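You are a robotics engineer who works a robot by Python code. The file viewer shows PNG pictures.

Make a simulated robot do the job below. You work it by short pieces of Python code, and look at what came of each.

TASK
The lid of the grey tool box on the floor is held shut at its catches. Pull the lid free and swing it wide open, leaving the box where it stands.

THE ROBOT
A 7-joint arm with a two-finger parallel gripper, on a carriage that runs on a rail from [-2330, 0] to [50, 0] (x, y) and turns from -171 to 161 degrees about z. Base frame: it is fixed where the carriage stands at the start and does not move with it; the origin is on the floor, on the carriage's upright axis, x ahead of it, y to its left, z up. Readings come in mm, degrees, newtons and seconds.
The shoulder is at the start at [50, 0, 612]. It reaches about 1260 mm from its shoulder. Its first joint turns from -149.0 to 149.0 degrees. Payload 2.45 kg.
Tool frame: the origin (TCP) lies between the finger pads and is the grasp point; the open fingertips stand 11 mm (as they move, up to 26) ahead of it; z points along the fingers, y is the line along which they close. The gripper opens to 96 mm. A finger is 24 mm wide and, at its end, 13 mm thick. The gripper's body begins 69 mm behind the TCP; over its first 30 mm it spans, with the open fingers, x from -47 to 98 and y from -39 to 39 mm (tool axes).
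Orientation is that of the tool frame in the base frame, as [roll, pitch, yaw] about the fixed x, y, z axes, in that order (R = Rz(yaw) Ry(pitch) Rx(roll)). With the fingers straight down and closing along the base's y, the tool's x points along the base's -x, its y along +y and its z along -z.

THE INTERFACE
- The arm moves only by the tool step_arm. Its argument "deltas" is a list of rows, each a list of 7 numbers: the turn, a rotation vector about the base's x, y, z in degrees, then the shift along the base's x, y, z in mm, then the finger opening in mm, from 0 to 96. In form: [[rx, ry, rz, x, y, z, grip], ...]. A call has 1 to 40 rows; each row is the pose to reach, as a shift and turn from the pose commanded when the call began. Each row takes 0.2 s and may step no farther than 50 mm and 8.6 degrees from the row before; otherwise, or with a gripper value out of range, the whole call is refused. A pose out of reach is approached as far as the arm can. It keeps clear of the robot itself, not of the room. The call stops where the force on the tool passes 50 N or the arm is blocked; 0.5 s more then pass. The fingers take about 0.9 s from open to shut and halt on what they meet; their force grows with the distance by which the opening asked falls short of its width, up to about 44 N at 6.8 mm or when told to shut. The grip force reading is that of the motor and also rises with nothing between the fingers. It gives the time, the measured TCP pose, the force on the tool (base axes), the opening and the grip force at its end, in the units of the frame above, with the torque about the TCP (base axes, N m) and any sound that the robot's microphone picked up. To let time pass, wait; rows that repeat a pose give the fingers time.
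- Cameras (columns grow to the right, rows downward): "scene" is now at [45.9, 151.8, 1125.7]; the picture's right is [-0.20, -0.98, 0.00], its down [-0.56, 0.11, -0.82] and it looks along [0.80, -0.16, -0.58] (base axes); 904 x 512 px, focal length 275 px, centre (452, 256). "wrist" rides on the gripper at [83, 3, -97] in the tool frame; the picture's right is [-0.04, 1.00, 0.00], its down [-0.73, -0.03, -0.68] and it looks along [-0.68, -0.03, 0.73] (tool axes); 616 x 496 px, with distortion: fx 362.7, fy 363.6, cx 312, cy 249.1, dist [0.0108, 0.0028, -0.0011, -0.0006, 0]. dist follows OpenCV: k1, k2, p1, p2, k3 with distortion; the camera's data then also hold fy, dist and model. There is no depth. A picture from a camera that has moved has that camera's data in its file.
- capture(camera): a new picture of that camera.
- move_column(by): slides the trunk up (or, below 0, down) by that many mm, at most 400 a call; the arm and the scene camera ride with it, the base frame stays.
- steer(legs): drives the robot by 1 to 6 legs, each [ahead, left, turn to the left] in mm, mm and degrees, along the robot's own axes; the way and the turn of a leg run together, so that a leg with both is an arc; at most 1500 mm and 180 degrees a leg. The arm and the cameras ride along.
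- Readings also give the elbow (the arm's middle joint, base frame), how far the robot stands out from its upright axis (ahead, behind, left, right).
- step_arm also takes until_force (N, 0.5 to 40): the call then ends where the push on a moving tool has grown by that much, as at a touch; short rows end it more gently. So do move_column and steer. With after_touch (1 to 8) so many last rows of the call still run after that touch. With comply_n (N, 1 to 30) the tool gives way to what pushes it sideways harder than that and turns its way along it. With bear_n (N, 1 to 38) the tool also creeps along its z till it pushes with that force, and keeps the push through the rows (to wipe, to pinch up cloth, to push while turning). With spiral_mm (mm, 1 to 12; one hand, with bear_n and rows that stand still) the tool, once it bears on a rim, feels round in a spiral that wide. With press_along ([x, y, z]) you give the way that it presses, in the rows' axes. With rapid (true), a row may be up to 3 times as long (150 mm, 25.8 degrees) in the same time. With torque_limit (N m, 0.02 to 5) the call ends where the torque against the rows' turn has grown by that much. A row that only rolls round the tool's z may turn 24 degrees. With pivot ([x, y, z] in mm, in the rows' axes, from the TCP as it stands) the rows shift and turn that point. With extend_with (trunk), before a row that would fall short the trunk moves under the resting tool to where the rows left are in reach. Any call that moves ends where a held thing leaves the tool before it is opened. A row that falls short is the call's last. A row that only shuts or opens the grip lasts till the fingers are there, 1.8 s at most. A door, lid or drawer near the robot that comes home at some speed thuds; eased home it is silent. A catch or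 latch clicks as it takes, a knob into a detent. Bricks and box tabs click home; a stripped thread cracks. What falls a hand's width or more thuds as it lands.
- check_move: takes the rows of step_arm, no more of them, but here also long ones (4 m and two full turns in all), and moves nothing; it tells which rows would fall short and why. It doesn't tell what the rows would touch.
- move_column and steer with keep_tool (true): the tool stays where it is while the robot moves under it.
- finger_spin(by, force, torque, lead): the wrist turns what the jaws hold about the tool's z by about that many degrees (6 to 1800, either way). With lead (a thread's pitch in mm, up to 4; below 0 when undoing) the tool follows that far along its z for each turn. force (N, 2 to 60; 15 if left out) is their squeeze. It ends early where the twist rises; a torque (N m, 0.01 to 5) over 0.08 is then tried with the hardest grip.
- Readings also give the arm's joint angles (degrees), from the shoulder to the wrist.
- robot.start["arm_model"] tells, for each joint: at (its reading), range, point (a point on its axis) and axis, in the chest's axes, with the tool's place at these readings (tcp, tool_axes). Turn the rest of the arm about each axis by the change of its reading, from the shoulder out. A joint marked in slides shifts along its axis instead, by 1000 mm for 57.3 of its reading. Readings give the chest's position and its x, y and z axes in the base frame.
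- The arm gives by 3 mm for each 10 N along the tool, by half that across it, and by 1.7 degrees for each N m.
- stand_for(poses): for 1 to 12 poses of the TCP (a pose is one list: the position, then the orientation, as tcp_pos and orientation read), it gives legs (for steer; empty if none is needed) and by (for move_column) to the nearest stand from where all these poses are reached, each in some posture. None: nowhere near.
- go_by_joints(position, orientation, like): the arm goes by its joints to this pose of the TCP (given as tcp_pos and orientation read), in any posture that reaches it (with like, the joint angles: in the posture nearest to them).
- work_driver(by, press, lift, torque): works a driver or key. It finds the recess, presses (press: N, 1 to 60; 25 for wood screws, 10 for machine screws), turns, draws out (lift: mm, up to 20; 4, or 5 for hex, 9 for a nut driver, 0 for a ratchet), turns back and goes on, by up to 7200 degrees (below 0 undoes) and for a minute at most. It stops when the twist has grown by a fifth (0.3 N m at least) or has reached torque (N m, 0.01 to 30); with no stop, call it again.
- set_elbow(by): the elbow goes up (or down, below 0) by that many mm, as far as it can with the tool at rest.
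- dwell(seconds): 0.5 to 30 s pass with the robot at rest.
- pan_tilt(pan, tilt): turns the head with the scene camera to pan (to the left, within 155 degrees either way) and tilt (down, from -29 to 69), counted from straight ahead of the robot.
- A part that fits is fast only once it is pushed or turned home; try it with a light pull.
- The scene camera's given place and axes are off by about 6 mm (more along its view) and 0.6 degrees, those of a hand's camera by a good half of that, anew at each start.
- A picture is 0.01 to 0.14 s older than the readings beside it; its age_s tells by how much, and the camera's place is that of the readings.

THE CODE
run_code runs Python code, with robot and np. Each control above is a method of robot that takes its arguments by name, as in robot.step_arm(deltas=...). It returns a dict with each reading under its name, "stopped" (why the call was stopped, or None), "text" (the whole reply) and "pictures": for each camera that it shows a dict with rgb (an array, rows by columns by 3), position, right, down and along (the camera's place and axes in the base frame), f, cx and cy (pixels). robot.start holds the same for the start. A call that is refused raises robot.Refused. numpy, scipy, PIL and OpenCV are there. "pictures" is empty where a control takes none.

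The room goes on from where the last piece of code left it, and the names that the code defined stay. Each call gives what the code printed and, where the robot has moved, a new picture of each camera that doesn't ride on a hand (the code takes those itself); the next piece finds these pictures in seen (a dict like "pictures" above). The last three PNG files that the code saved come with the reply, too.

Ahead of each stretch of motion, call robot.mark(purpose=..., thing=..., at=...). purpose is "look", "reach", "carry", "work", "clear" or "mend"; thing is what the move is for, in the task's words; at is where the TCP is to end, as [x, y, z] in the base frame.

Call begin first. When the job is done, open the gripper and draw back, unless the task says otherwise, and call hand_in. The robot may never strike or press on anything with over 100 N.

Request:
begin()

```text
The code runs in /workdir/runs/start0.
time_s: 0.0
tcp_pos: [697.0, 304.9, 466.8]
orientation: [-180.0, 0.0, -180.0]
contact_force: [-0.1, 0.0, 0.0]
ft_torque: [0.0, 0.01, 0.01]
grip_width: 96.0
finger_force: 0.1
joint angles: [-25.2, 95.7, 8.5, 6.4, 0.0, -95.7, 25.2]
elbow: [603.5, 262.2, 674.4]
trunk travel left (down, up): [-117.0, 593.0]
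robot x, y, heading: [1.8, -1.1, 0.2]
stands out: [746.0, 2540.0, 374.0, 219.0]
chest position: [0.3, -0.1, 612.4]
chest axes: [[1.0, 0.0, 0.0], [0.0, 1.0, 0.0], [0.0, 0.0, 1.0]]
head pan, tilt: [-11.3, 35.2]
at 0 s; pictures: scene
```

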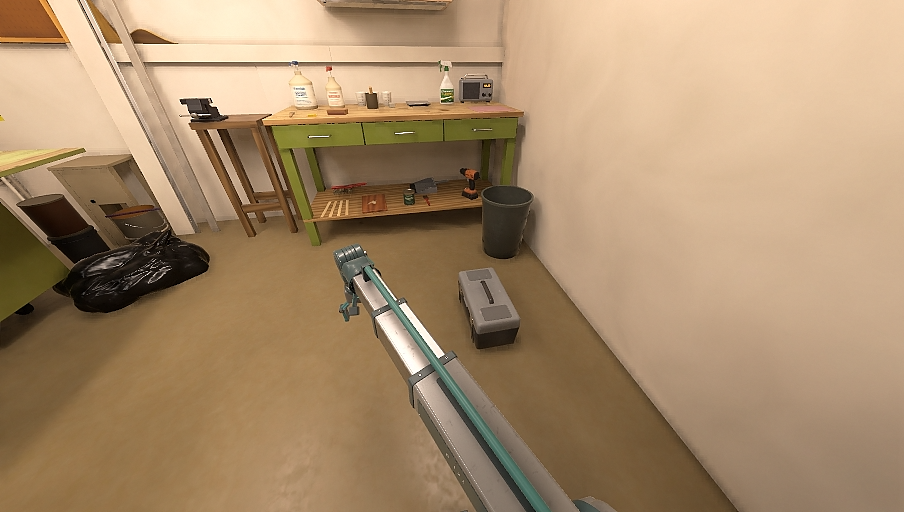

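```python
from PIL import Image
import cv2
print(robot.start.keys())
print(robot.start['arm_model'])
s=robot.capture(camera='scene')
print(s['text'])
P=s['pictures']['scene']
print({k:v for k,v in P.items() if k!='rgb'})
im=Image.fromarray(P['rgb'])
im.crop((440,250,540,360)).resize((1000,1100),Image.BICUBIC).save('crop.png')
w=robot.capture(camera='wrist')
W=w['pictures']['wrist']
print({k:v for k,v in W.items() if k!='rgb'})
Image.fromarray(W['rgb']).save('w.png')
```

```text
dict_keys(['stopped', 'text', 'time_s', 'tcp_pos', 'orientation', 'contact_force', 'ft_torque', 'grip_width', 'finger_force', 'joint angles', 'elbow', 'trunk travel left (down, up)', 'robot x, y, heading', 'stands out', 'chest position', 'chest axes', 'head pan, tilt', 'pictures', 'arm_model'])
{'at': [-25.22, 95.69, 8.49, 6.35, 0.0, -95.69, 25.23], 'range': [[-147.0, 147.0], [38.0, 138.0], [0.0, 17.0], [0.0, 17.0], [-164.0, 164.0], [-115.0, 115.0], [-172.0, 172.0]], 'point': [[50.0, 0.0, -130.0], [50.0, 0.0, 0.0], [489.4, 207.0, 48.4], [607.2, 262.5, 61.4], [607.2, 262.5, 61.4], [697.2, 304.9, 71.3], [697.2, 304.9, 6.3]], 'axis': [[0.0, 0.0, -1.0], [0.4262, -0.9046, 0.0], [0.9002, 0.4241, 0.0992], [0.9002, 0.4241, 0.0992], [0.9002, 0.4241, 0.0992], [0.4262, -0.9047, 0.0], [0.0, 0.0, -1.0]], 'slides': [False, False, True, True, False, False, False], 'tcp': [697.2, 304.9, -145.3], 'tool_axes': [[-1.0, 0.0001, 0.0], [0.0001, 1.0, 0.0], [0.0, 0.0, -1.0]]}
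taken
{'position': array([  45.9,  151.8, 1125.7]), 'right': array([-0.1964, -0.9805,  0.    ]), 'down': array([-0.5649,  0.1132, -0.8174]), 'along': array([ 0.8014, -0.1605, -0.5761]), 'f': 274.7, 'cx': 452.0, 'cy': 256.0, 'age_s': 0.043}
{'position': array([615.2, 307. , 564.7]), 'right': array([4.010e-02, 9.992e-01, 4.000e-04]), 'down': array([ 0.7345, -0.0298,  0.6781]), 'along': array([ 0.6775, -0.0269, -0.7351]), 'f': 362.7, 'cx': 312.0, 'cy': 249.1, 'fy': 363.6, 'dist': array([ 0.0108,  0.0028, -0.0011, -0.0006,  0.    ]), 'model': 'radial', 'age_s': 0.05}
at 0 s; pictures: crop.png, w.png
```

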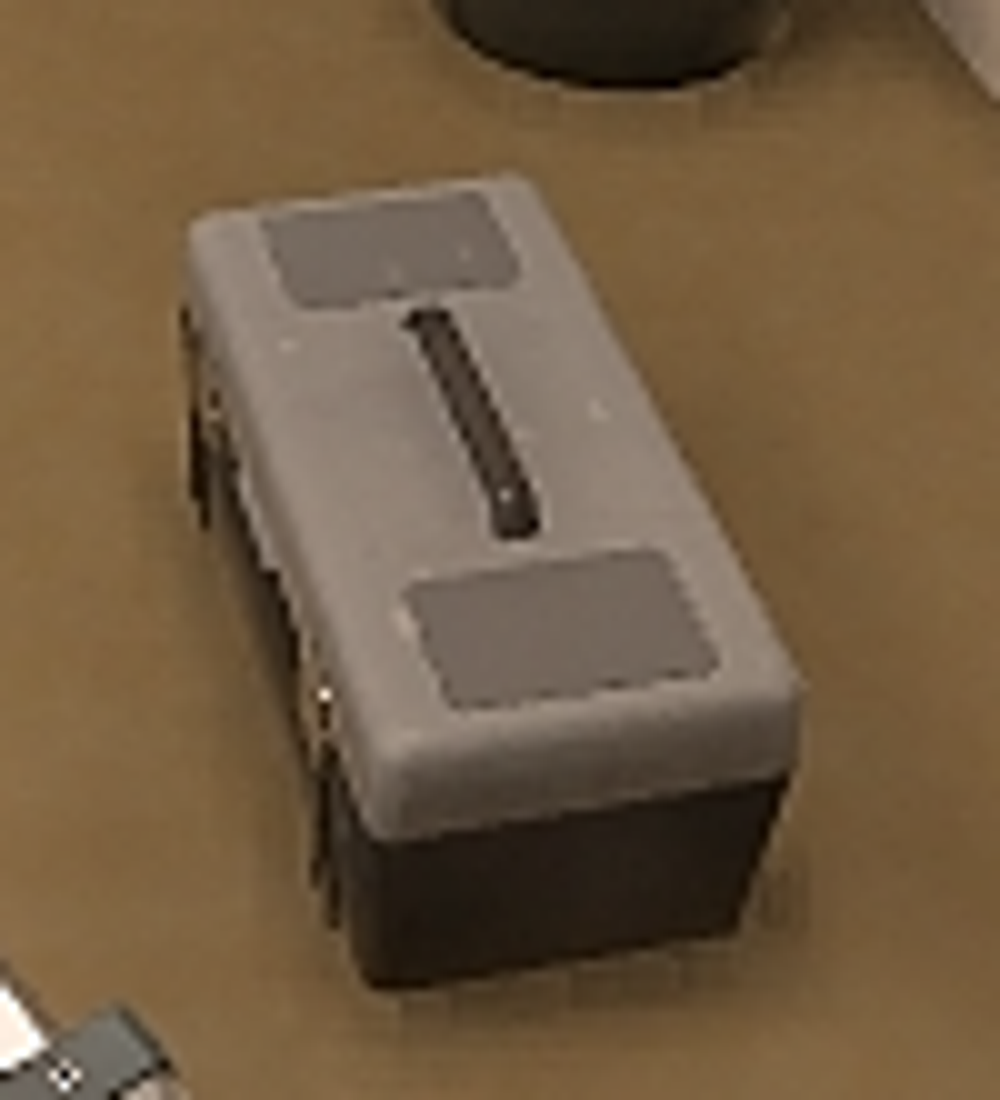

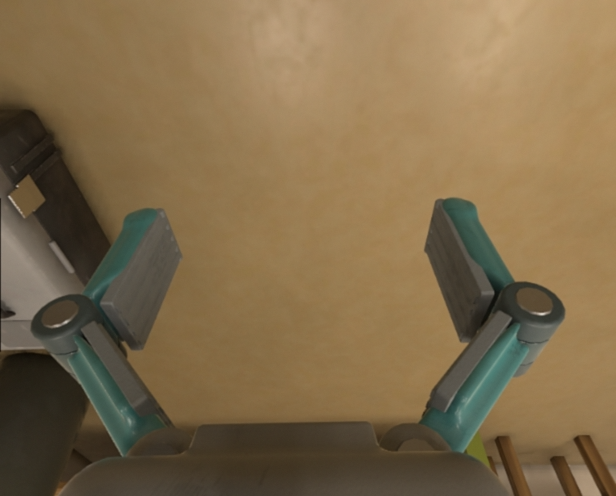

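```python
S0=P; W0=W
def ray(C,u,v):
    if 'dist' in C:
        K=np.array([[C['f'],0,C['cx']],[0,C['fy'],C['cy']],[0,0,1]])
        p=cv2.undistortPoints(np.array([[[u,v]]],float),K,np.array(C['dist']))[0,0]
    else:
        p=np.array([(u-C['cx'])/C['f'],(v-C['cy'])/C['f']])
    d=np.array(C['along'])+p[0]*np.array(C['right'])+p[1]*np.array(C['down'])
    return np.array(C['position'],float),d/np.linalg.norm(d)
def onz(C,u,v,z):
    o,d=ray(C,u,v); return o+d*(z-o[2])/d[2]
def tri(*obs):
    A=np.zeros((3,3));b=np.zeros(3);rs=[]
    for C,u,v in obs:
        o,d=ray(C,u,v);M=np.eye(3)-np.outer(d,d);A+=M;b+=M@o;rs.append((o,M))
    x=np.linalg.solve(A,b)
    return x.round(1),[round(float(np.linalg.norm(M@(x-o))),1) for o,M in rs]
def proj(C,X):
    X=np.atleast_2d(np.array(X,float))-C['position']
    c=np.stack([X@C['right'],X@C['down'],X@C['along']],1)
    K=np.array([[C['f'],0,C['cx']],[0,C.get('fy',C['f']),C['cy']],[0,0,1]])
    return cv2.projectPoints(c,np.zeros(3),np.zeros(3),K,np.array(C.get('dist',np.zeros(5))))[0][:,0]
def crop(C,box,k,name,g=1.0):
    a=C['rgb']
    if g!=1: a=(255*(a/255.)**g).astype(np.uint8)
    Image.fromarray(a).crop(box).resize(((box[2]-box[0])*k,(box[3]-box[1])*k),Image.BICUBIC).save(name)
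c=lambda x,y:(440+x/10-.5,250+y/10-.5)
print(onz(S0,*c(365,992),0),onz(S0,*c(738,932),0))
for z in (140,160,180,200):
    print(z,[onz(S0,*c(*p),z).round() for p in [(385,750),(800,680),(525,175),(190,220)]])
crop(W0,(0,90,140,370),4,'w.png',0.7)
```

```text
[ 830.26026288 -122.99087683    0.        ] [ 827.71011159 -311.89397559    0.        ]
140 [array([ 857., -133.,  140.]), array([ 860., -337.,  140.]), array([1260., -332.,  140.]), array([1258., -129.,  140.])]
160 [array([ 841., -127.,  160.]), array([ 843., -327.,  160.]), array([1236., -322.,  160.]), array([1233., -123.,  160.])]
180 [array([ 824., -121.,  180.]), array([ 827., -317.,  180.]), array([1211., -312.,  180.]), array([1208., -118.,  180.])]
200 [array([ 808., -115.,  200.]), array([ 810., -307.,  200.]), array([1187., -302.,  200.]), array([1184., -112.,  200.])]
at 0 s; pictures: w.png
```

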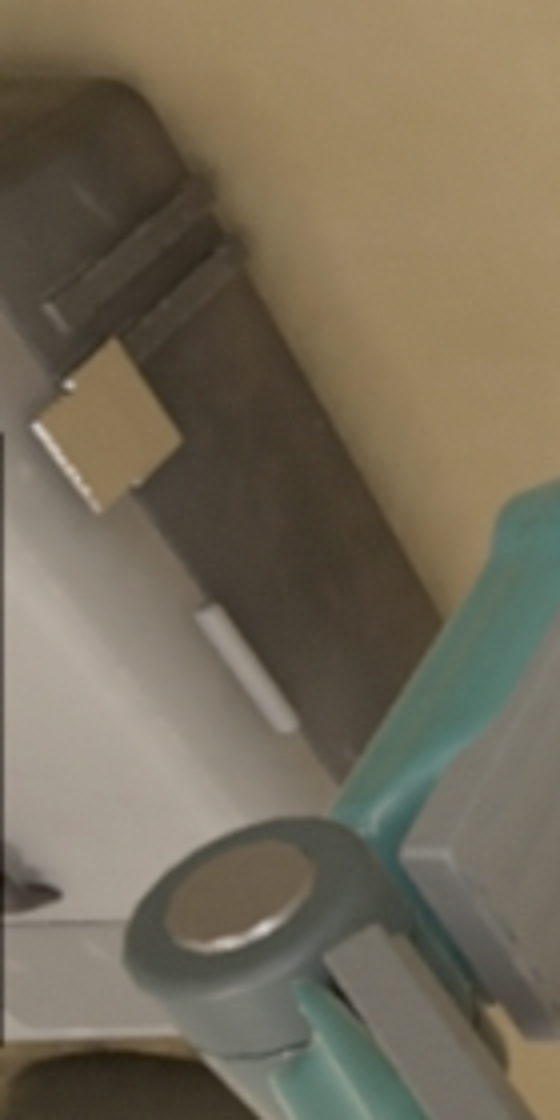

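```python
cw=lambda x,y:(x/4-.5,90+y/4-.5)
print('lip near',tri((S0,*c(265,570)),(W0,*cw(212,603))))
print('lip far',tri((S0,*c(238,480)),(W0,*cw(295,727))))
print('catch top near',tri((S0,*c(326,695)),(W0,*cw(35,425))))
print('floor corner',onz(W0,*cw(120,82),0),onz(W0,*cw(250,270),0),onz(W0,*cw(440,620),0))
print('wall',onz(S0,737,511,0),onz(S0,532,250,0))
print('bin',onz(S0,503,258,0))
for z in (180,195,210): print('handle',onz(S0,*c(517,530),z),onz(S0,*c(428,312),z))
# average several frames for less grain
def avg(cam,n=6):
    ps=[robot.capture(camera=cam)['pictures'][cam] for _ in range(n)]
    C=dict(ps[-1]); C['rgb']=np.mean([p['rgb'] for p in ps],0).round().astype(np.uint8); return C
S1=avg('scene'); crop(S1,(450,260,530,355),12,'crop.png',0.7)
print(robot.capture(camera='scene').keys())
```

```text
lip near (array([ 968.5, -102.9,  147.9]), [2.2, 2.2])
lip far (array([1036.4, -105.4,  145.9]), [0.8, 0.8])
catch top near (array([ 879.3, -109.7,  156.9]), [0.6, 0.6])
floor corner [ 825.57373171 -140.04421945    0.        ] [ 905.79534944 -131.11846624    0.        ] [1105.91834249 -134.82785024    0.        ]
wall [ 107.66933268 -752.78926254    0.        ] [1571.46107587 -752.63834716    0.        ]
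bin [1517.35072384 -509.07975753    0.        ]
handle [ 943.00083906 -220.4840418   180.        ] [1107.11296454 -224.49092091  180.        ]
handle [ 928.77168332 -214.5791453   195.        ] [1090.2807826  -218.52247023  195.        ]
handle [ 914.54252758 -208.67424879  210.        ] [1073.44860065 -212.55401954  210.        ]
dict_keys(['stopped', 'text', 'taken', 'pictures'])
at 0 s; pictures: crop.png
```

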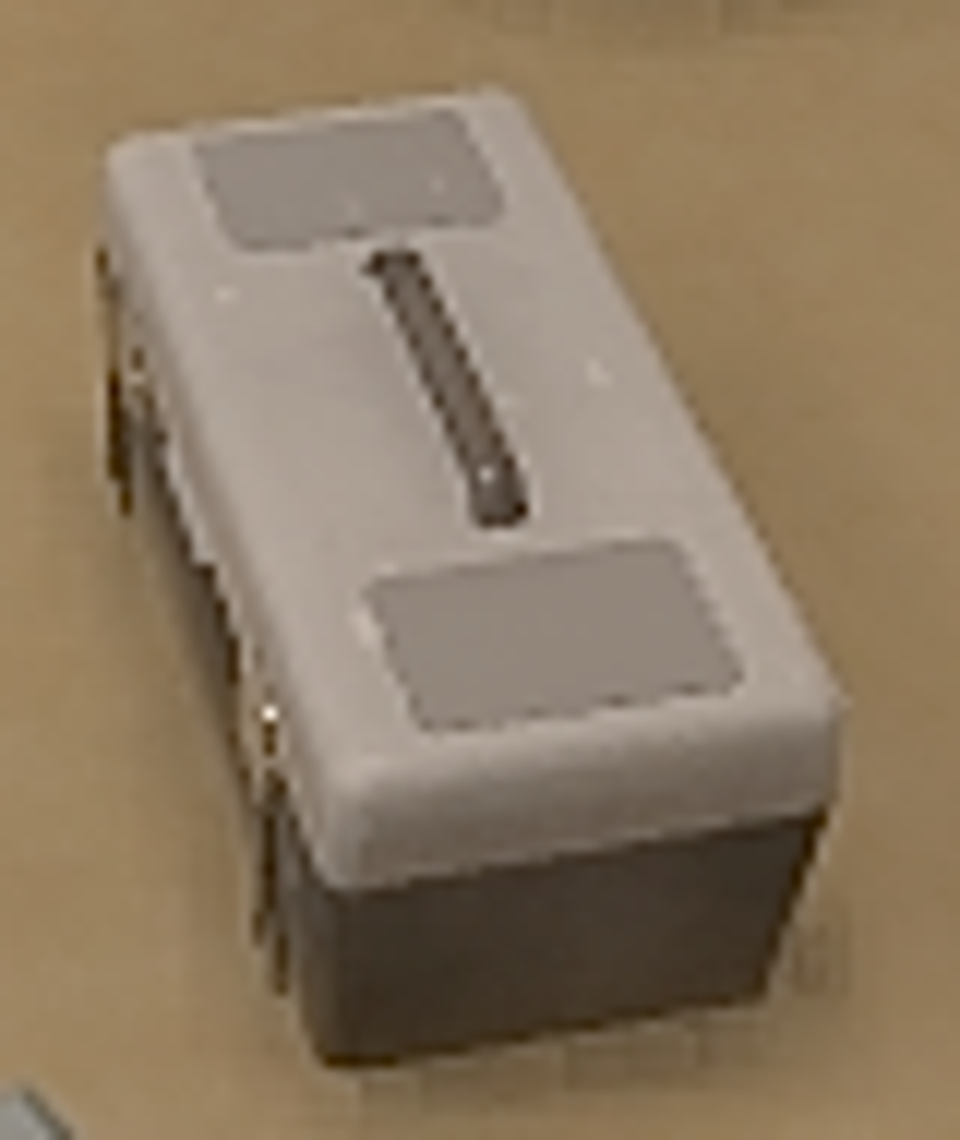

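```python
from scipy.spatial.transform import Rotation as Rot
R0=Rot.from_euler('xyz',robot.start['orientation'],degrees=True)
p0=np.array(robot.start['tcp_pos'])
def ori(a): return (Rot.from_euler('x',a,degrees=True)*R0).as_euler('xyz',degrees=True).round(2).tolist()
H=np.array([1005,-320,135.])
poses=[[1005,0,145]+ori(-90)]
for th in (0,30,60,90,115):
    p=H+Rot.from_euler('x',th,degrees=True).apply([0,225,0]); poses.append(p.tolist()+ori(-90+th))
print(robot.stand_for(poses=poses)['text'])
for a in (-90,-75,-60):
    print(a,robot.check_move(deltas=[[a,0,0,*(np.array([1005,0,150])-p0),40],[a,0,0,*(np.array([1005,-100,135])-p0),40]])['text'])
```

```text
legs: None
by: None
-90 would fall short: row 1, 2 (row 1: joint 3, 4 at its end (1 is at the shoulder); short by 33.0 mm and 5.0 degrees; the last pose is in reach with the trunk moved by -100.0 mm; with extend_with the robot looks for a place from which the rows are in reach)
-75 would fall short: row 1 (row 1: joint 3, 4 at its end (1 is at the shoulder); short by 7.0 mm and 1.0 degrees; the last pose is in reach with the trunk moved by -50.0 mm; with extend_with the robot looks for a place from which the rows are in reach)
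-60 every row is in reach
at 0 s; pictures: scene
```

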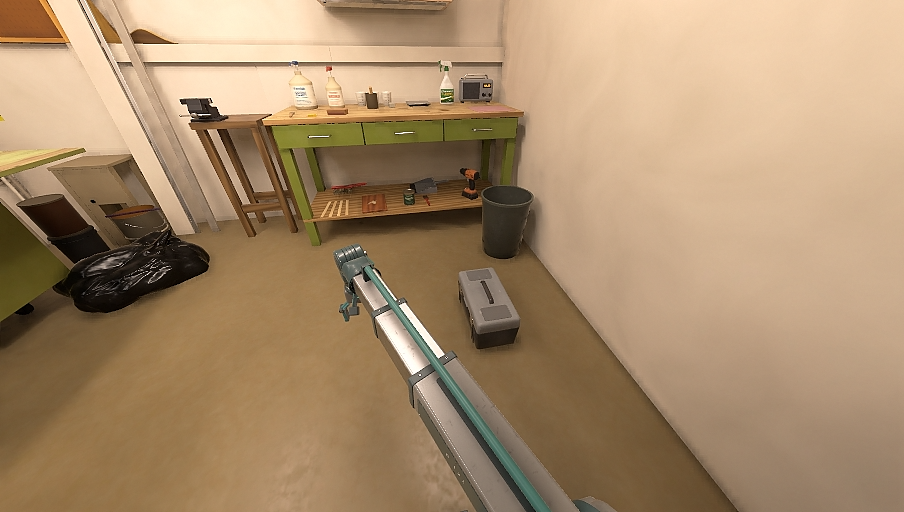

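```python
robot.mark(purpose='reach',thing='lid of the grey tool box',at=[1003,20,150])
r=robot.steer(legs=[[47,0,0]])
print(r['text'])
pc=np.array(r['tcp_pos']); Rc=Rot.from_euler('xyz',r['orientation'],degrees=True)
def Rt(a,lean=0):
    # tool turned by a about base x from straight down, leaning about its own closing axis
    return Rot.from_euler('x',a,degrees=True)*R0*Rot.from_euler('y',-lean,degrees=True)
def row(p,R,g): return [*(R*Rc.inv()).as_rotvec(degrees=True),*(np.array(p)-pc),g]
for lean in (0,5):
    print(Rt(-90,lean).apply([0,0,1]))
    rows=[row([1003,20,150],Rt(-90,lean),40)]
    for th in (0,30,60,90,100,110,120):
        p=H+Rot.from_euler('x',th,degrees=True).apply([0,228,0]); rows.append(row(p,Rt(-90+th,lean),0))
    print(robot.check_move(deltas=[[float(x) for x in q] for q in rows])['text'])
```

```text
time_s: 1.1
tcp_pos: [743.9, 304.5, 467.1]
orientation: [-180.0, 0.0, -180.0]
contact_force: [0.0, -0.1, 0.3]
ft_torque: [0.03, -0.01, 0.03]
grip_width: 96.0
finger_force: 0.1
joint angles: [-25.2, 95.7, 8.5, 6.4, 0.0, -95.7, 25.2]
elbow: [655.3, 261.6, 675.3]
trunk travel left (down, up): [-117.0, 593.0]
robot x, y, heading: [47.9, 0.4, -0.3]
stands out: [747.0, 2587.0, 374.0, 219.0]
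chest position: [47.4, 0.4, 612.5]
chest axes: [[1.0, 0.0, 0.0], [0.0, 1.0, 0.0], [0.0, 0.0, 1.0]]
head pan, tilt: [-11.3, 35.2]
[ 0.00000000e+00 -1.00000000e+00 -2.22044605e-16]
would fall short: row 8 (row 8: joint 3, 4 at its end (1 is at the shoulder); short by 9.0 mm and 2.0 degrees; no clear posture reaches the last pose from here; it does with the tool turned by [0.0, -26.0, -15.0] degrees about the base axes; with extend_with the robot looks for a place from which the rows are in reach)
[ 8.71557427e-02 -9.96194698e-01 -1.10263361e-16]
every row is in reach
at 1 s; pictures: scene
```

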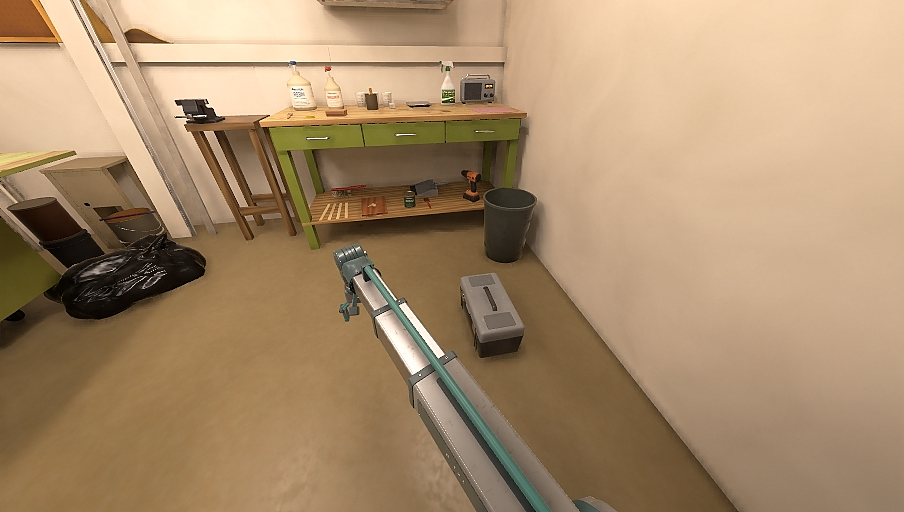

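```python
S2=avg('scene',3); W1=avg('wrist',3)
gc=96.
def mj(n):
    t=np.arange(1,n+1)/n; return 3*t**2-2*t**3
def go(p,R,g,n=None,**kw):
    global pc,Rc,gc
    p=np.array(p,float); rv=(R*Rc.inv()).as_rotvec(degrees=True); d=p-pc
    if n is None: n=int(max(3,np.ceil(1.5*np.linalg.norm(d)/42),np.ceil(1.5*np.linalg.norm(rv)/8)))
    rows=[[float(x) for x in (*(rv*s),*(d*s),gc+(g-gc)*s)] for s in mj(n)]
    r=robot.step_arm(deltas=rows,**kw)
    if r['stopped'] is None: pc,Rc=p,R
    else: pc=np.array(r['tcp_pos']); Rc=Rot.from_euler('xyz',r['orientation'],degrees=True)
    gc=g
    print(r['text']); return r
robot.mark(purpose='reach',thing='lid of the grey tool box',at=[1000,10,150])
r=go([1000,10,150],Rt(-90,3),40)
W2=avg('wrist',4); crop(W2,(0,0,616,496),2,'w.png',0.75)
```

```text
time_s: 5.2
tcp_pos: [1000.7, 9.7, 151.1]
orientation: [-89.9, 0.2, -177.0]
contact_force: [-0.7, 0.3, 0.7]
ft_torque: [0.03, 0.01, 0.03]
grip_width: 40.2
finger_force: 0.0
joint angles: [-14.3, 63.3, 17.1, 15.6, -85.0, -100.1, 27.3]
elbow: [899.7, 204.8, 190.1]
joints allow a turn about the tool's z of: [140.0, -200.0]
trunk travel left (down, up): [-117.0, 593.0]
robot x, y, heading: [48.0, 0.4, -0.3]
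stands out: [997.0, 2588.0, 299.0, 218.0]
chest position: [47.5, 0.4, 612.5]
chest axes: [[1.0, 0.0, 0.0], [0.0, 1.0, 0.0], [0.0, 0.0, 1.0]]
head pan, tilt: [-11.3, 35.2]
at 5 s; pictures: scene, w.png
```

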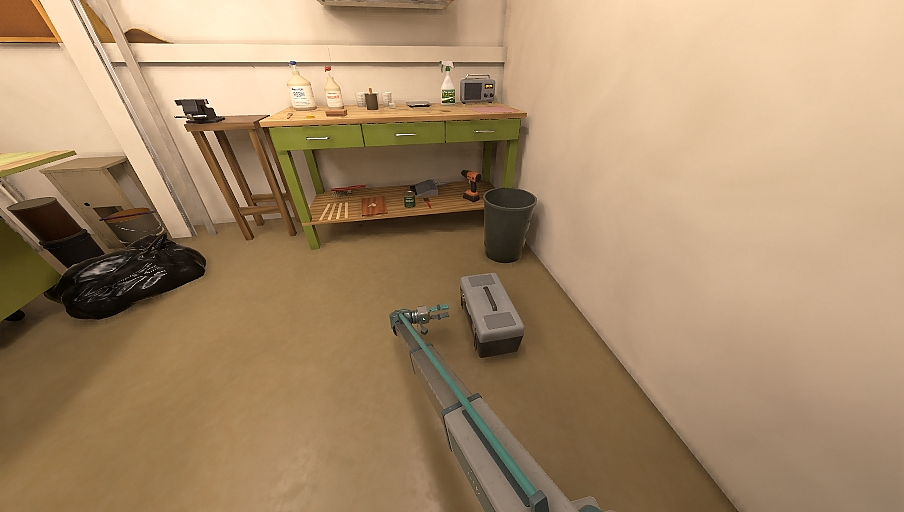

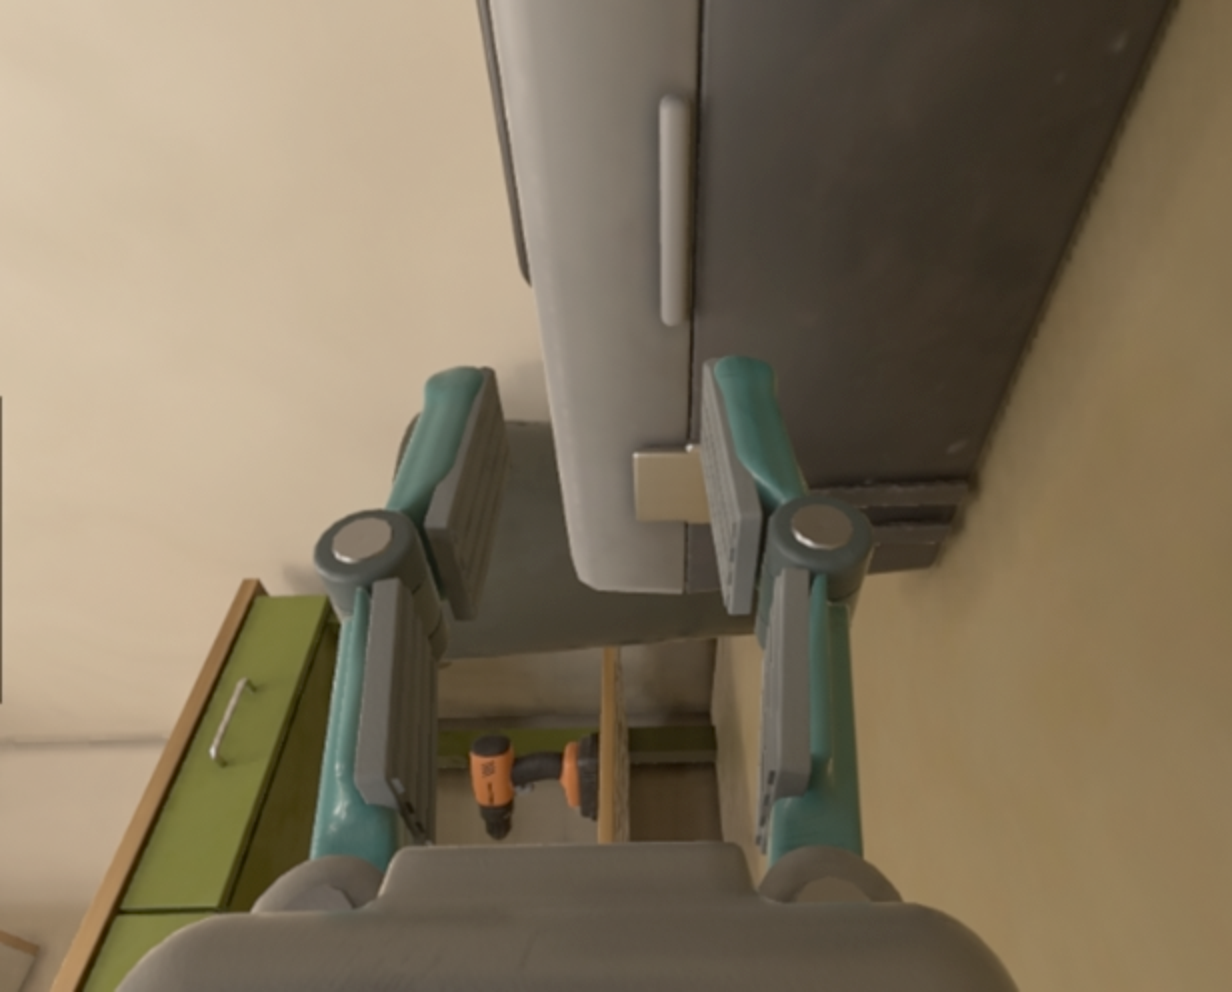

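```python
crop(W1,(0,60,140,340),4,'w1.png',0.7)
crop(W2,(290,30,390,180),7,'w2.png',0.75)
h=lambda x,y:(x/2-.5,y/2-.5)
print('near',tri((W2,*h(675,97)),(W0,*cw(207,607))))
print('far',tri((W2,*h(673,325)),(W0,*cw(290,730))))
print('floor',[onz(W2,*h(*p),0).round(1) for p in [(1176,0),(1075,235),(972,475),(935,567)]])
def ony(C,u,v,y):
    o,d=ray(C,u,v); return o+d*(y-o[1])/d[1]
for y in (-120,-128): print([ony(W2,*h(*p),y).round(1) for p in [(700,5),(690,400),(684,592),(492,5),(578,575)]])
```

```text
near (array([ 980. , -117.1,  134.9]), [1.3, 1.3])
far (array([1051.1, -118.2,  134.8]), [2.7, 2.7])
floor [array([ 968.3, -131.5,    0. ]), array([1033.9, -131.7,    0. ]), array([1146.7, -132.8,    0. ]), array([1210.8, -131.6,    0. ])]
[array([ 960.8, -120. ,  129.1]), array([1088.8, -120. ,  128.8]), array([1211.1, -120. ,  129. ]), array([ 958.6, -120. ,  182.9]), array([1195.1, -120. ,  181.6])]
[array([ 962.5, -128. ,  128.5]), array([1095.1, -128. ,  128.1]), array([1221.8, -128. ,  128.4]), array([ 960.2, -128. ,  184.2]), array([1205.2, -128. ,  182.8])]
at 5 s; pictures: w1.png, w2.png
```

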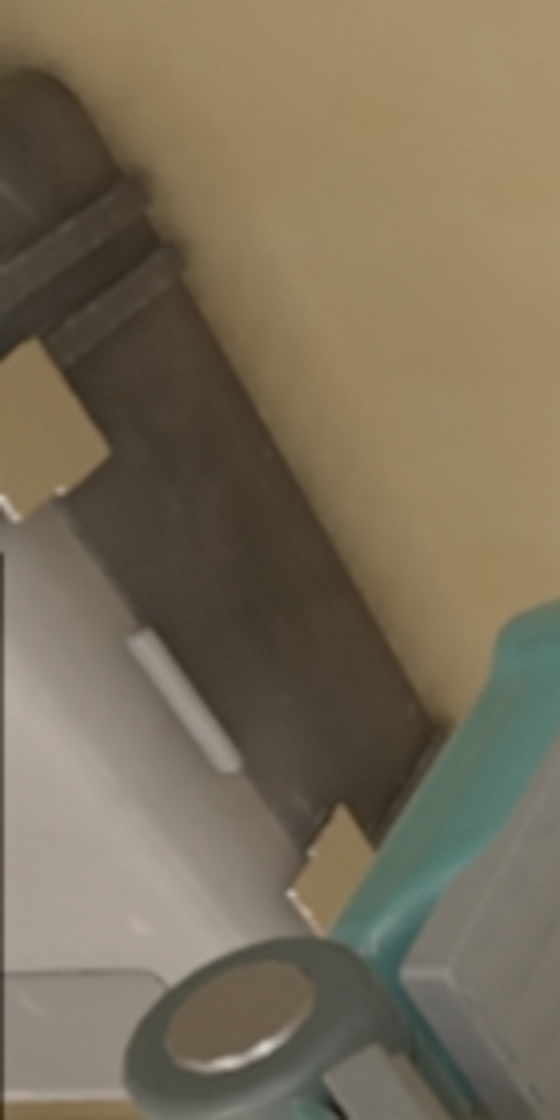

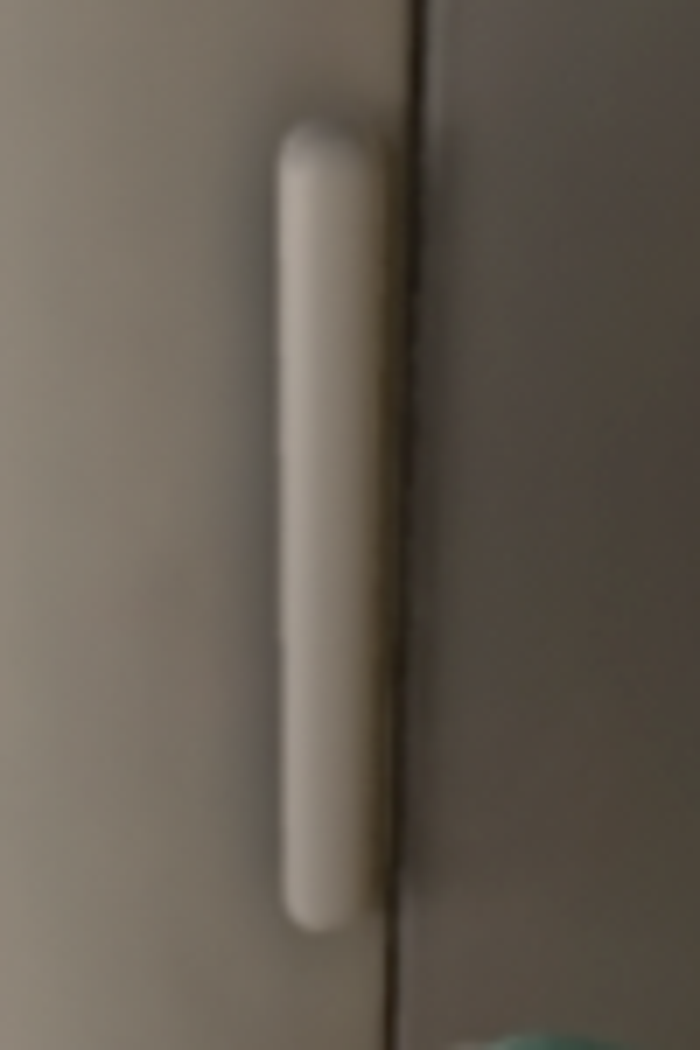

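```python
robot.mark(purpose='reach',thing='lid of the grey tool box',at=[1006,-102,135])
r=go([1006,-78,134],Rt(-90,2),26,n=5)
W3=avg('wrist',4); crop(W3,(0,0,616,496),2,'w.png',0.75)
```

```text
time_s: 6.7
tcp_pos: [1005.9, -78.0, 132.7]
orientation: [-89.8, 0.1, -178.2]
contact_force: [-0.8, -0.7, 0.1]
ft_torque: [0.01, -0.01, 0.02]
grip_width: 27.3
finger_force: 0.0
joint angles: [-8.7, 62.2, 17.1, 15.7, -87.0, -96.2, 28.0]
elbow: [910.5, 125.5, 179.7]
joints allow a turn about the tool's z of: [140.0, -200.0]
trunk travel left (down, up): [-117.0, 593.0]
robot x, y, heading: [48.0, 0.4, -0.3]
stands out: [1004.0, 2588.0, 299.0, 219.0]
chest position: [47.5, 0.4, 612.5]
chest axes: [[1.0, 0.0, 0.0], [0.0, 1.0, 0.0], [0.0, 0.0, 1.0]]
head pan, tilt: [-11.3, 35.2]
at 7 s; pictures: scene, w.png
```

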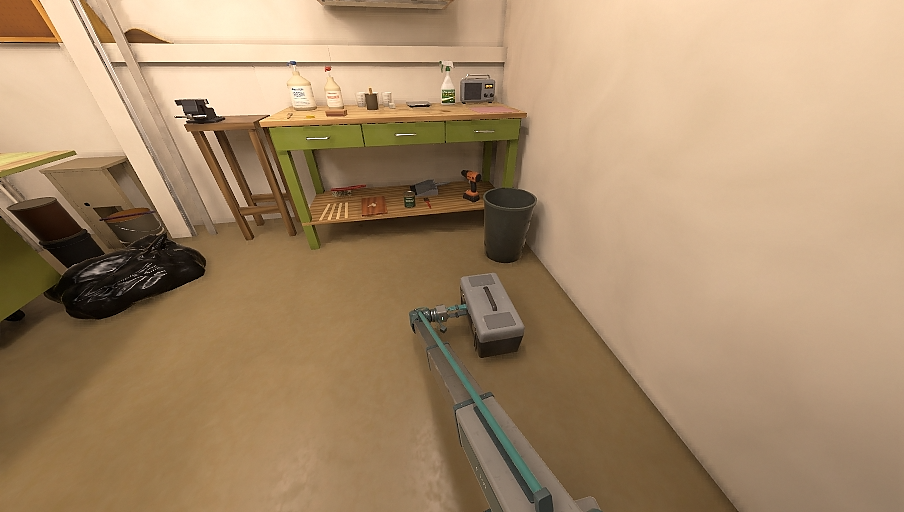

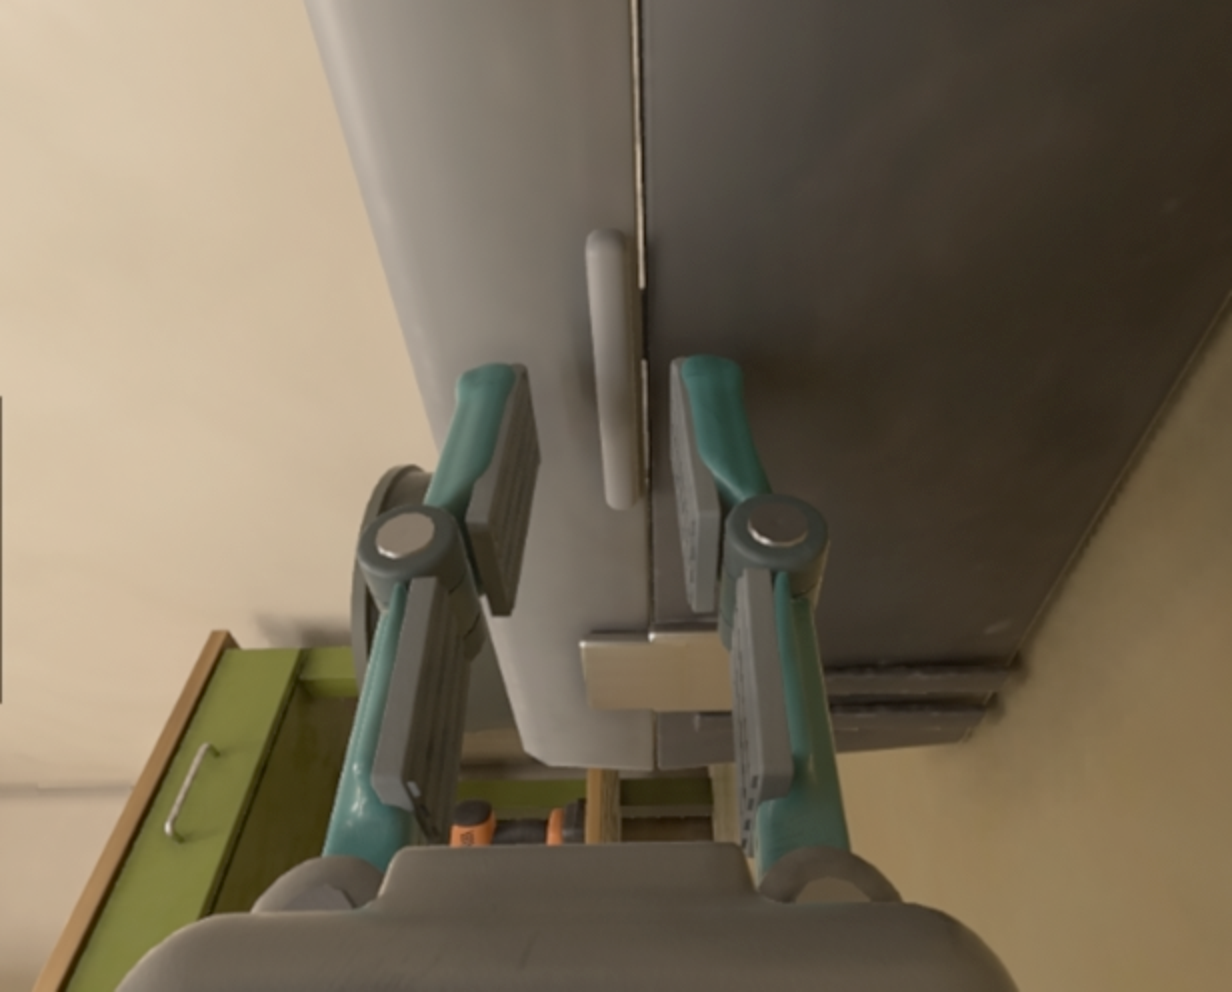

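```python
print('lip near root',tri((W2,*h(674,95)),(W3,*h(606,229))))
print('lip far front',tri((W2,*h(672,326)),(W3,*h(621,509))))
print('catch top far',tri((W2,*h(637,519)),(W3,*h(591,707))))
print('catch top near',tri((W2,*h(634,454)),(W3,*h(582,643))))
print('seam far',tri((W2,*h(685,593)),(W3,*h(656,770))))
print('floor',[onz(W3,*h(*p),0).round(1) for p in [(1230,300),(1100,520),(1022,650)]])
for y in (-124,-130): print([ony(W3,*h(*p),y).round(1) for p in [(635,5),(643,280),(652,600)]])
Rm=Rot.from_euler('xyz',r['orientation'],degrees=True); pm=np.array(r['tcp_pos'])
for zz in (22,25):
  print(zz,(proj(W3,[pm+Rm.apply([sx*11,sy*13.6,zz]) for sx in (1,-1) for sy in(-1,1)])*2+1).round())
S3=avg('scene',4); crop(S3,(430,262,540,367),10,'crop.png',0.7)
```

```text
lip near root (array([ 982. , -122.7,  136.1]), [0.6, 0.6])
lip far front (array([1053.6, -117.1,  136.5]), [0.5, 0.5])
catch top far (array([1150.8, -115.7,  151.6]), [0.4, 0.4])
catch top near (array([1112.5, -116.4,  151.6]), [0.4, 0.4])
seam far (array([1214.5, -122. ,  129. ]), [0.6, 0.6])
floor [array([1007.7, -131.2,    0. ]), array([1076.8, -130.2,    0. ]), array([1142.5, -130. ,    0. ])]
[array([ 945.8, -124. ,  129.7]), array([ 993.3, -124. ,  129.6]), array([1101. , -124. ,  129.5])]
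[array([ 946.9, -130. ,  129.7]), array([ 996.4, -130. ,  129.6]), array([1108.9, -130. ,  129.4])]
22 [[556. 357.]
 [701. 352.]
 [567. 449.]
 [698. 445.]]
25 [[557. 348.]
 [700. 343.]
 [568. 440.]
 [697. 436.]]
at 7 s; pictures: crop.png
```

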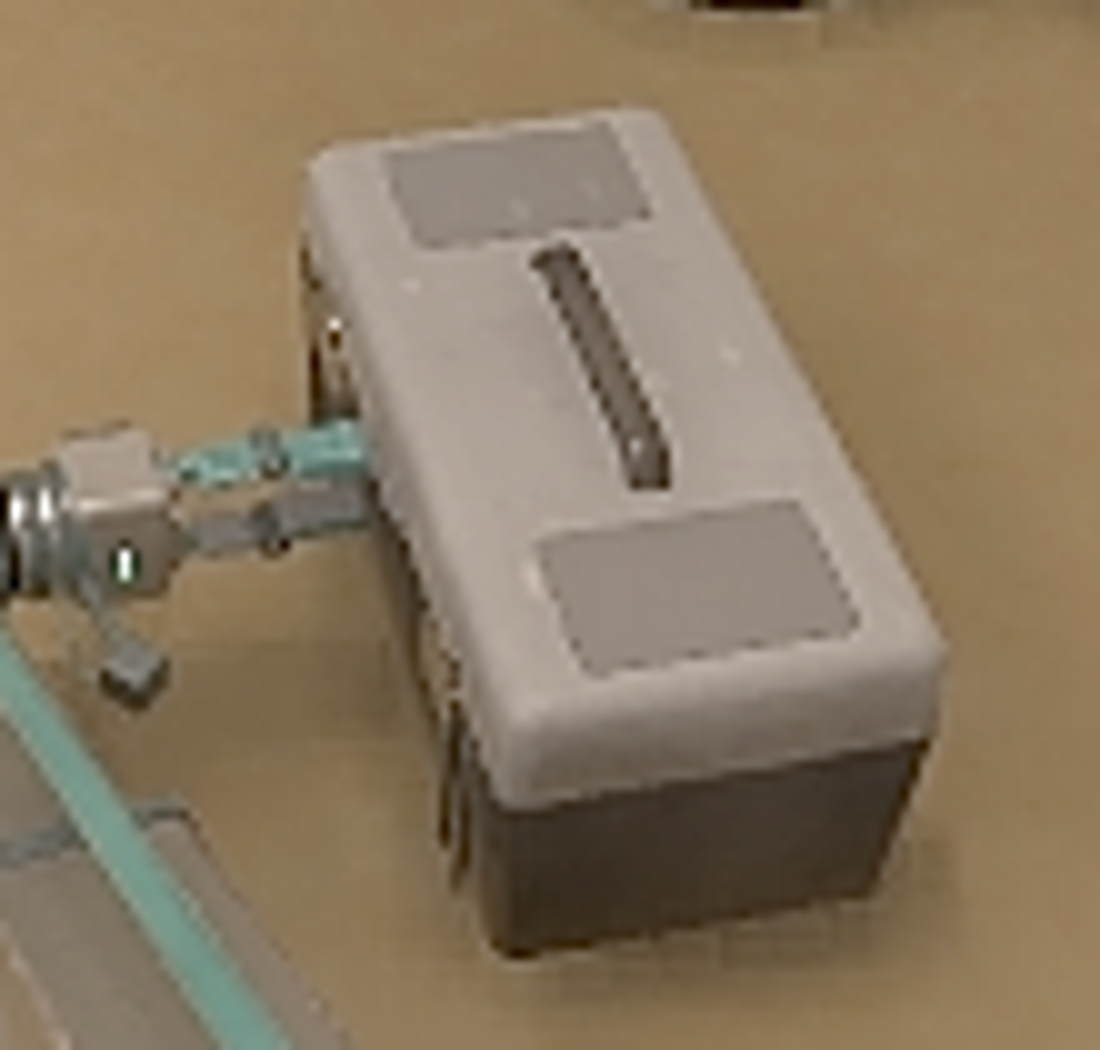

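```python
crop(W1,(20,205,75,265),16,'w1.png',0.7)
crop(W3,(270,100,350,270),6,'w2.png',0.7)
c3=lambda x,y:(430+x/10-.5,262+y/10-.5)
print('seam',onz(S3,*c3(490,800),124),onz(S3,*c3(510,811),124),onz(S3,*c3(933,735),124))
print('floor',onz(S3,*c3(497,955),0),onz(S3,*c3(873,895),0))
for z in (175,183):
  print('panels',[onz(S3,*c3(*p),z).round(1) for p in [(530,540),(590,680),(865,630),(805,497),(380,157),(420,250),(655,215),(612,122)]])
```

```text
seam [ 824.86733453 -113.40823087  124.        ] [ 817.55955224 -120.39933425  124.        ] [ 819.70734355 -318.29814081  124.        ]
floor [ 830.60686387 -125.57133917    0.        ] [ 826.87276126 -310.49621582    0.        ]
panels [array([ 922.8, -157.3,  175. ]), array([ 839.8, -159.8,  175. ]), array([ 842.6, -287.9,  175. ]), array([ 923.3, -291. ,  175. ]), array([1203.8, -156.2,  175. ]), array([1126.4, -158.3,  175. ]), array([1128.9, -286.8,  175. ]), array([1208. , -288.7,  175. ])]
panels [array([ 915.8, -154.7,  183. ]), array([ 833.5, -157.2,  183. ]), array([ 836.3, -284.2,  183. ]), array([ 916.3, -287.2,  183. ]), array([1194.5, -153.6,  183. ]), array([1117.7, -155.7,  183. ]), array([1120.2, -283.1,  183. ]), array([1198.7, -285. ,  183. ])]
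at 7 s; pictures: w1.png, w2.png
```

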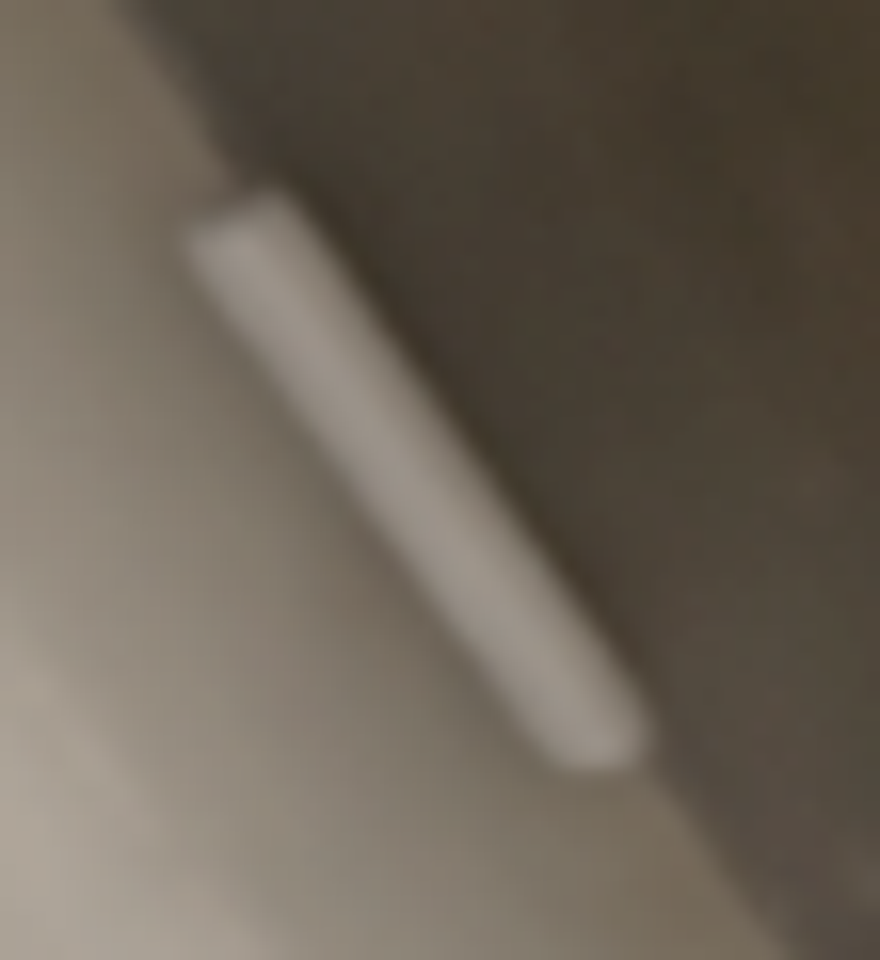

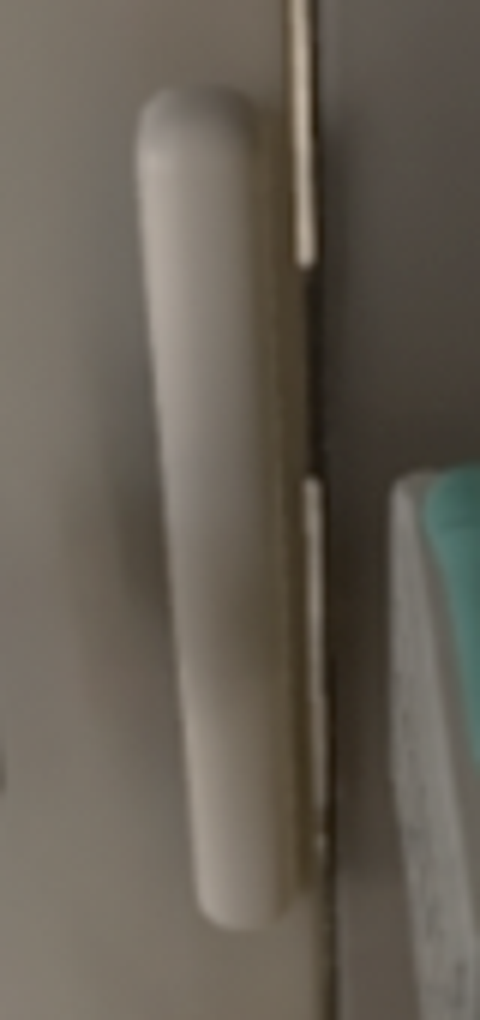

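```python
k=lambda x,y:(20+x/16-.5,205+y/16-.5)
for p in [(185,255),(365,505),(550,765),(292,195),(480,465),(655,725),(110,0),(800,960)]:
    print(p,ony(W1,*k(*p),-123).round(1))
```

```text
(185, 255) [ 982.4 -123.   135.3]
(365, 505) [1012.8 -123.   135.5]
(550, 765) [1046.8 -123.   135.8]
(292, 195) [ 986.2 -123.   121.3]
(480, 465) [1019.5 -123.   121.5]
(655, 725) [1053.8 -123.   122.3]
(110, 0) [ 960.6 -123.   125.4]
(800, 960) [1085.9 -123.   124.5]
at 7 s; pictures: none, as the robot has not moved
```

```python
robot.mark(purpose='reach',thing='lid of the grey tool box',at=[1004,-99,131])
rows=[[0,0,0,-0.7,-4,-0.7,24],[0,0,0,-1.5,-9,-1.5,22],[0,0,0,-2,-13,-2,20],[0,0,0,-2,-16,-2,20]]
rows+=[[0,0,0,-2,-16-1.0*i,-2,20] for i in range(1,13)]
r=robot.step_arm(deltas=rows,until_force=2.5); print(r['text'])
W4=avg('wrist',4); crop(W4,(200,80,420,330),4,'w.png',0.75)
```

```text
time_s: 8.3
tcp_pos: [1004.2, -89.2, 131.6]
orientation: [-90.0, 0.1, -178.1]
contact_force: [-1.4, 1.2, -1.7]
ft_torque: [0.05, -0.01, -0.04]
grip_width: 18.8
finger_force: 0.2
joint angles: [-8.0, 62.2, 17.0, 15.6, -87.1, -95.5, 28.1]
elbow: [911.2, 115.7, 176.8]
joints allow a turn about the tool's z of: [140.0, -200.0]
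trunk travel left (down, up): [-117.0, 593.0]
robot x, y, heading: [48.0, 0.4, -0.3]
stands out: [1003.0, 2587.0, 299.0, 218.0]
chest position: [47.6, 0.4, 612.5]
chest axes: [[1.0, -0.0001, -0.0001], [0.0001, 1.0, 0.0], [0.0001, 0.0, 1.0]]
head pan, tilt: [-11.3, 35.2]
stopped in row 5: the force on the tool changed by as much as was asked; the commanded pose now lies on the row's line, as far along as the tool got
at 8 s; pictures: scene, w.png
```

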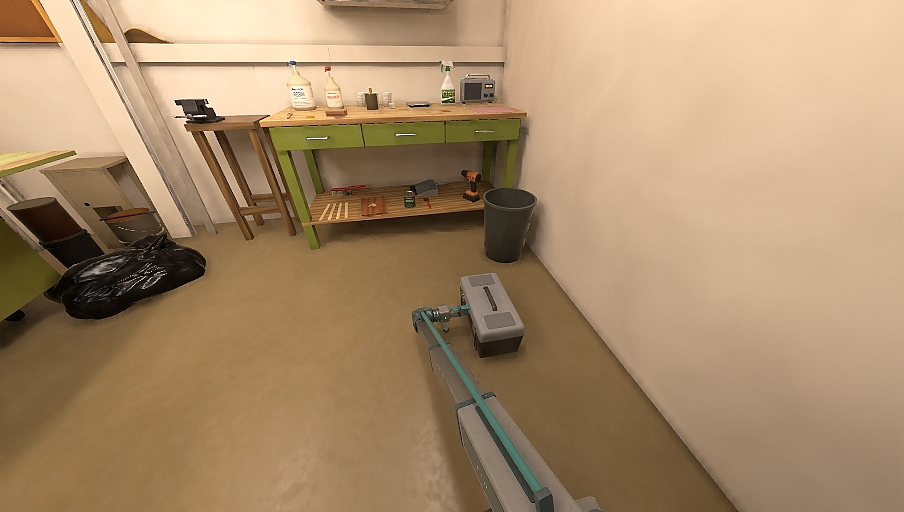

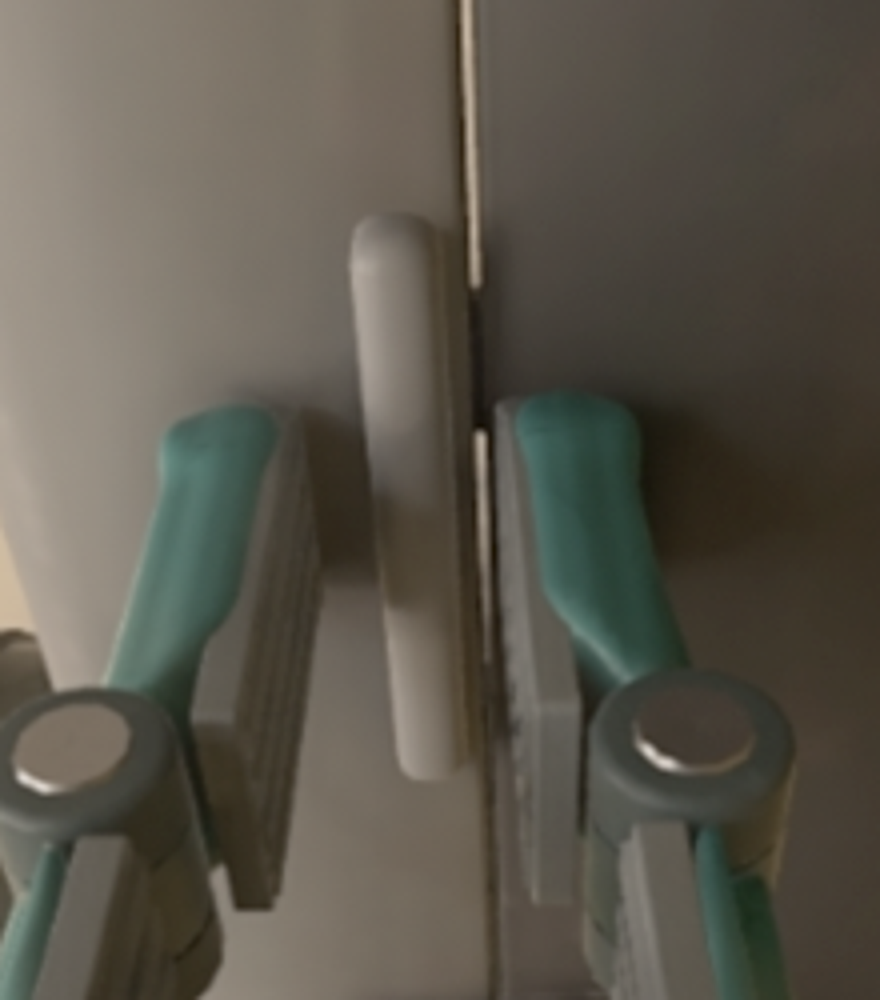

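```python
q=lambda x,y:(200+x/4-.5,80+y/4-.5)
print(tri((W2,*h(674,95)),(W4,*q(395,212))),tri((W2,*h(672,326)),(W4,*q(430,780))))
print((proj(W4,[[982,-122.7,136.1],[1053.6,-117.1,136.5]])+.5-[200,80])*4)
r=robot.dwell(seconds=0.5); print(r['text'])
```

```text
(array([ 981.5, -120.6,  136. ]), [0.4, 0.4]) (array([1051.9, -114.2,  136.5]), [0.3, 0.3])
[[399.32212654 208.85332266]
 [433.42980362 772.70330073]]
time_s: 8.8
tcp_pos: [1004.2, -89.2, 131.8]
orientation: [-89.9, 0.1, -178.1]
contact_force: [0.0, 0.9, -0.6]
mean force: [0.29, 1.67, -1.12]
ft_torque: [0.03, 0.0, -0.03]
grip_width: 18.8
finger_force: 0.7
joint angles: [-8.0, 62.1, 17.0, 15.6, -87.1, -95.5, 28.1]
elbow: [911.2, 115.7, 176.8]
trunk travel left (down, up): [-117.0, 593.0]
robot x, y, heading: [48.0, 0.4, -0.3]
stands out: [1003.0, 2588.0, 299.0, 218.0]
chest position: [47.5, 0.4, 612.5]
chest axes: [[1.0, 0.0, -0.0001], [0.0, 1.0, 0.0], [0.0001, 0.0, 1.0]]
head pan, tilt: [-11.3, 35.2]
at 9 s; pictures: scene
```

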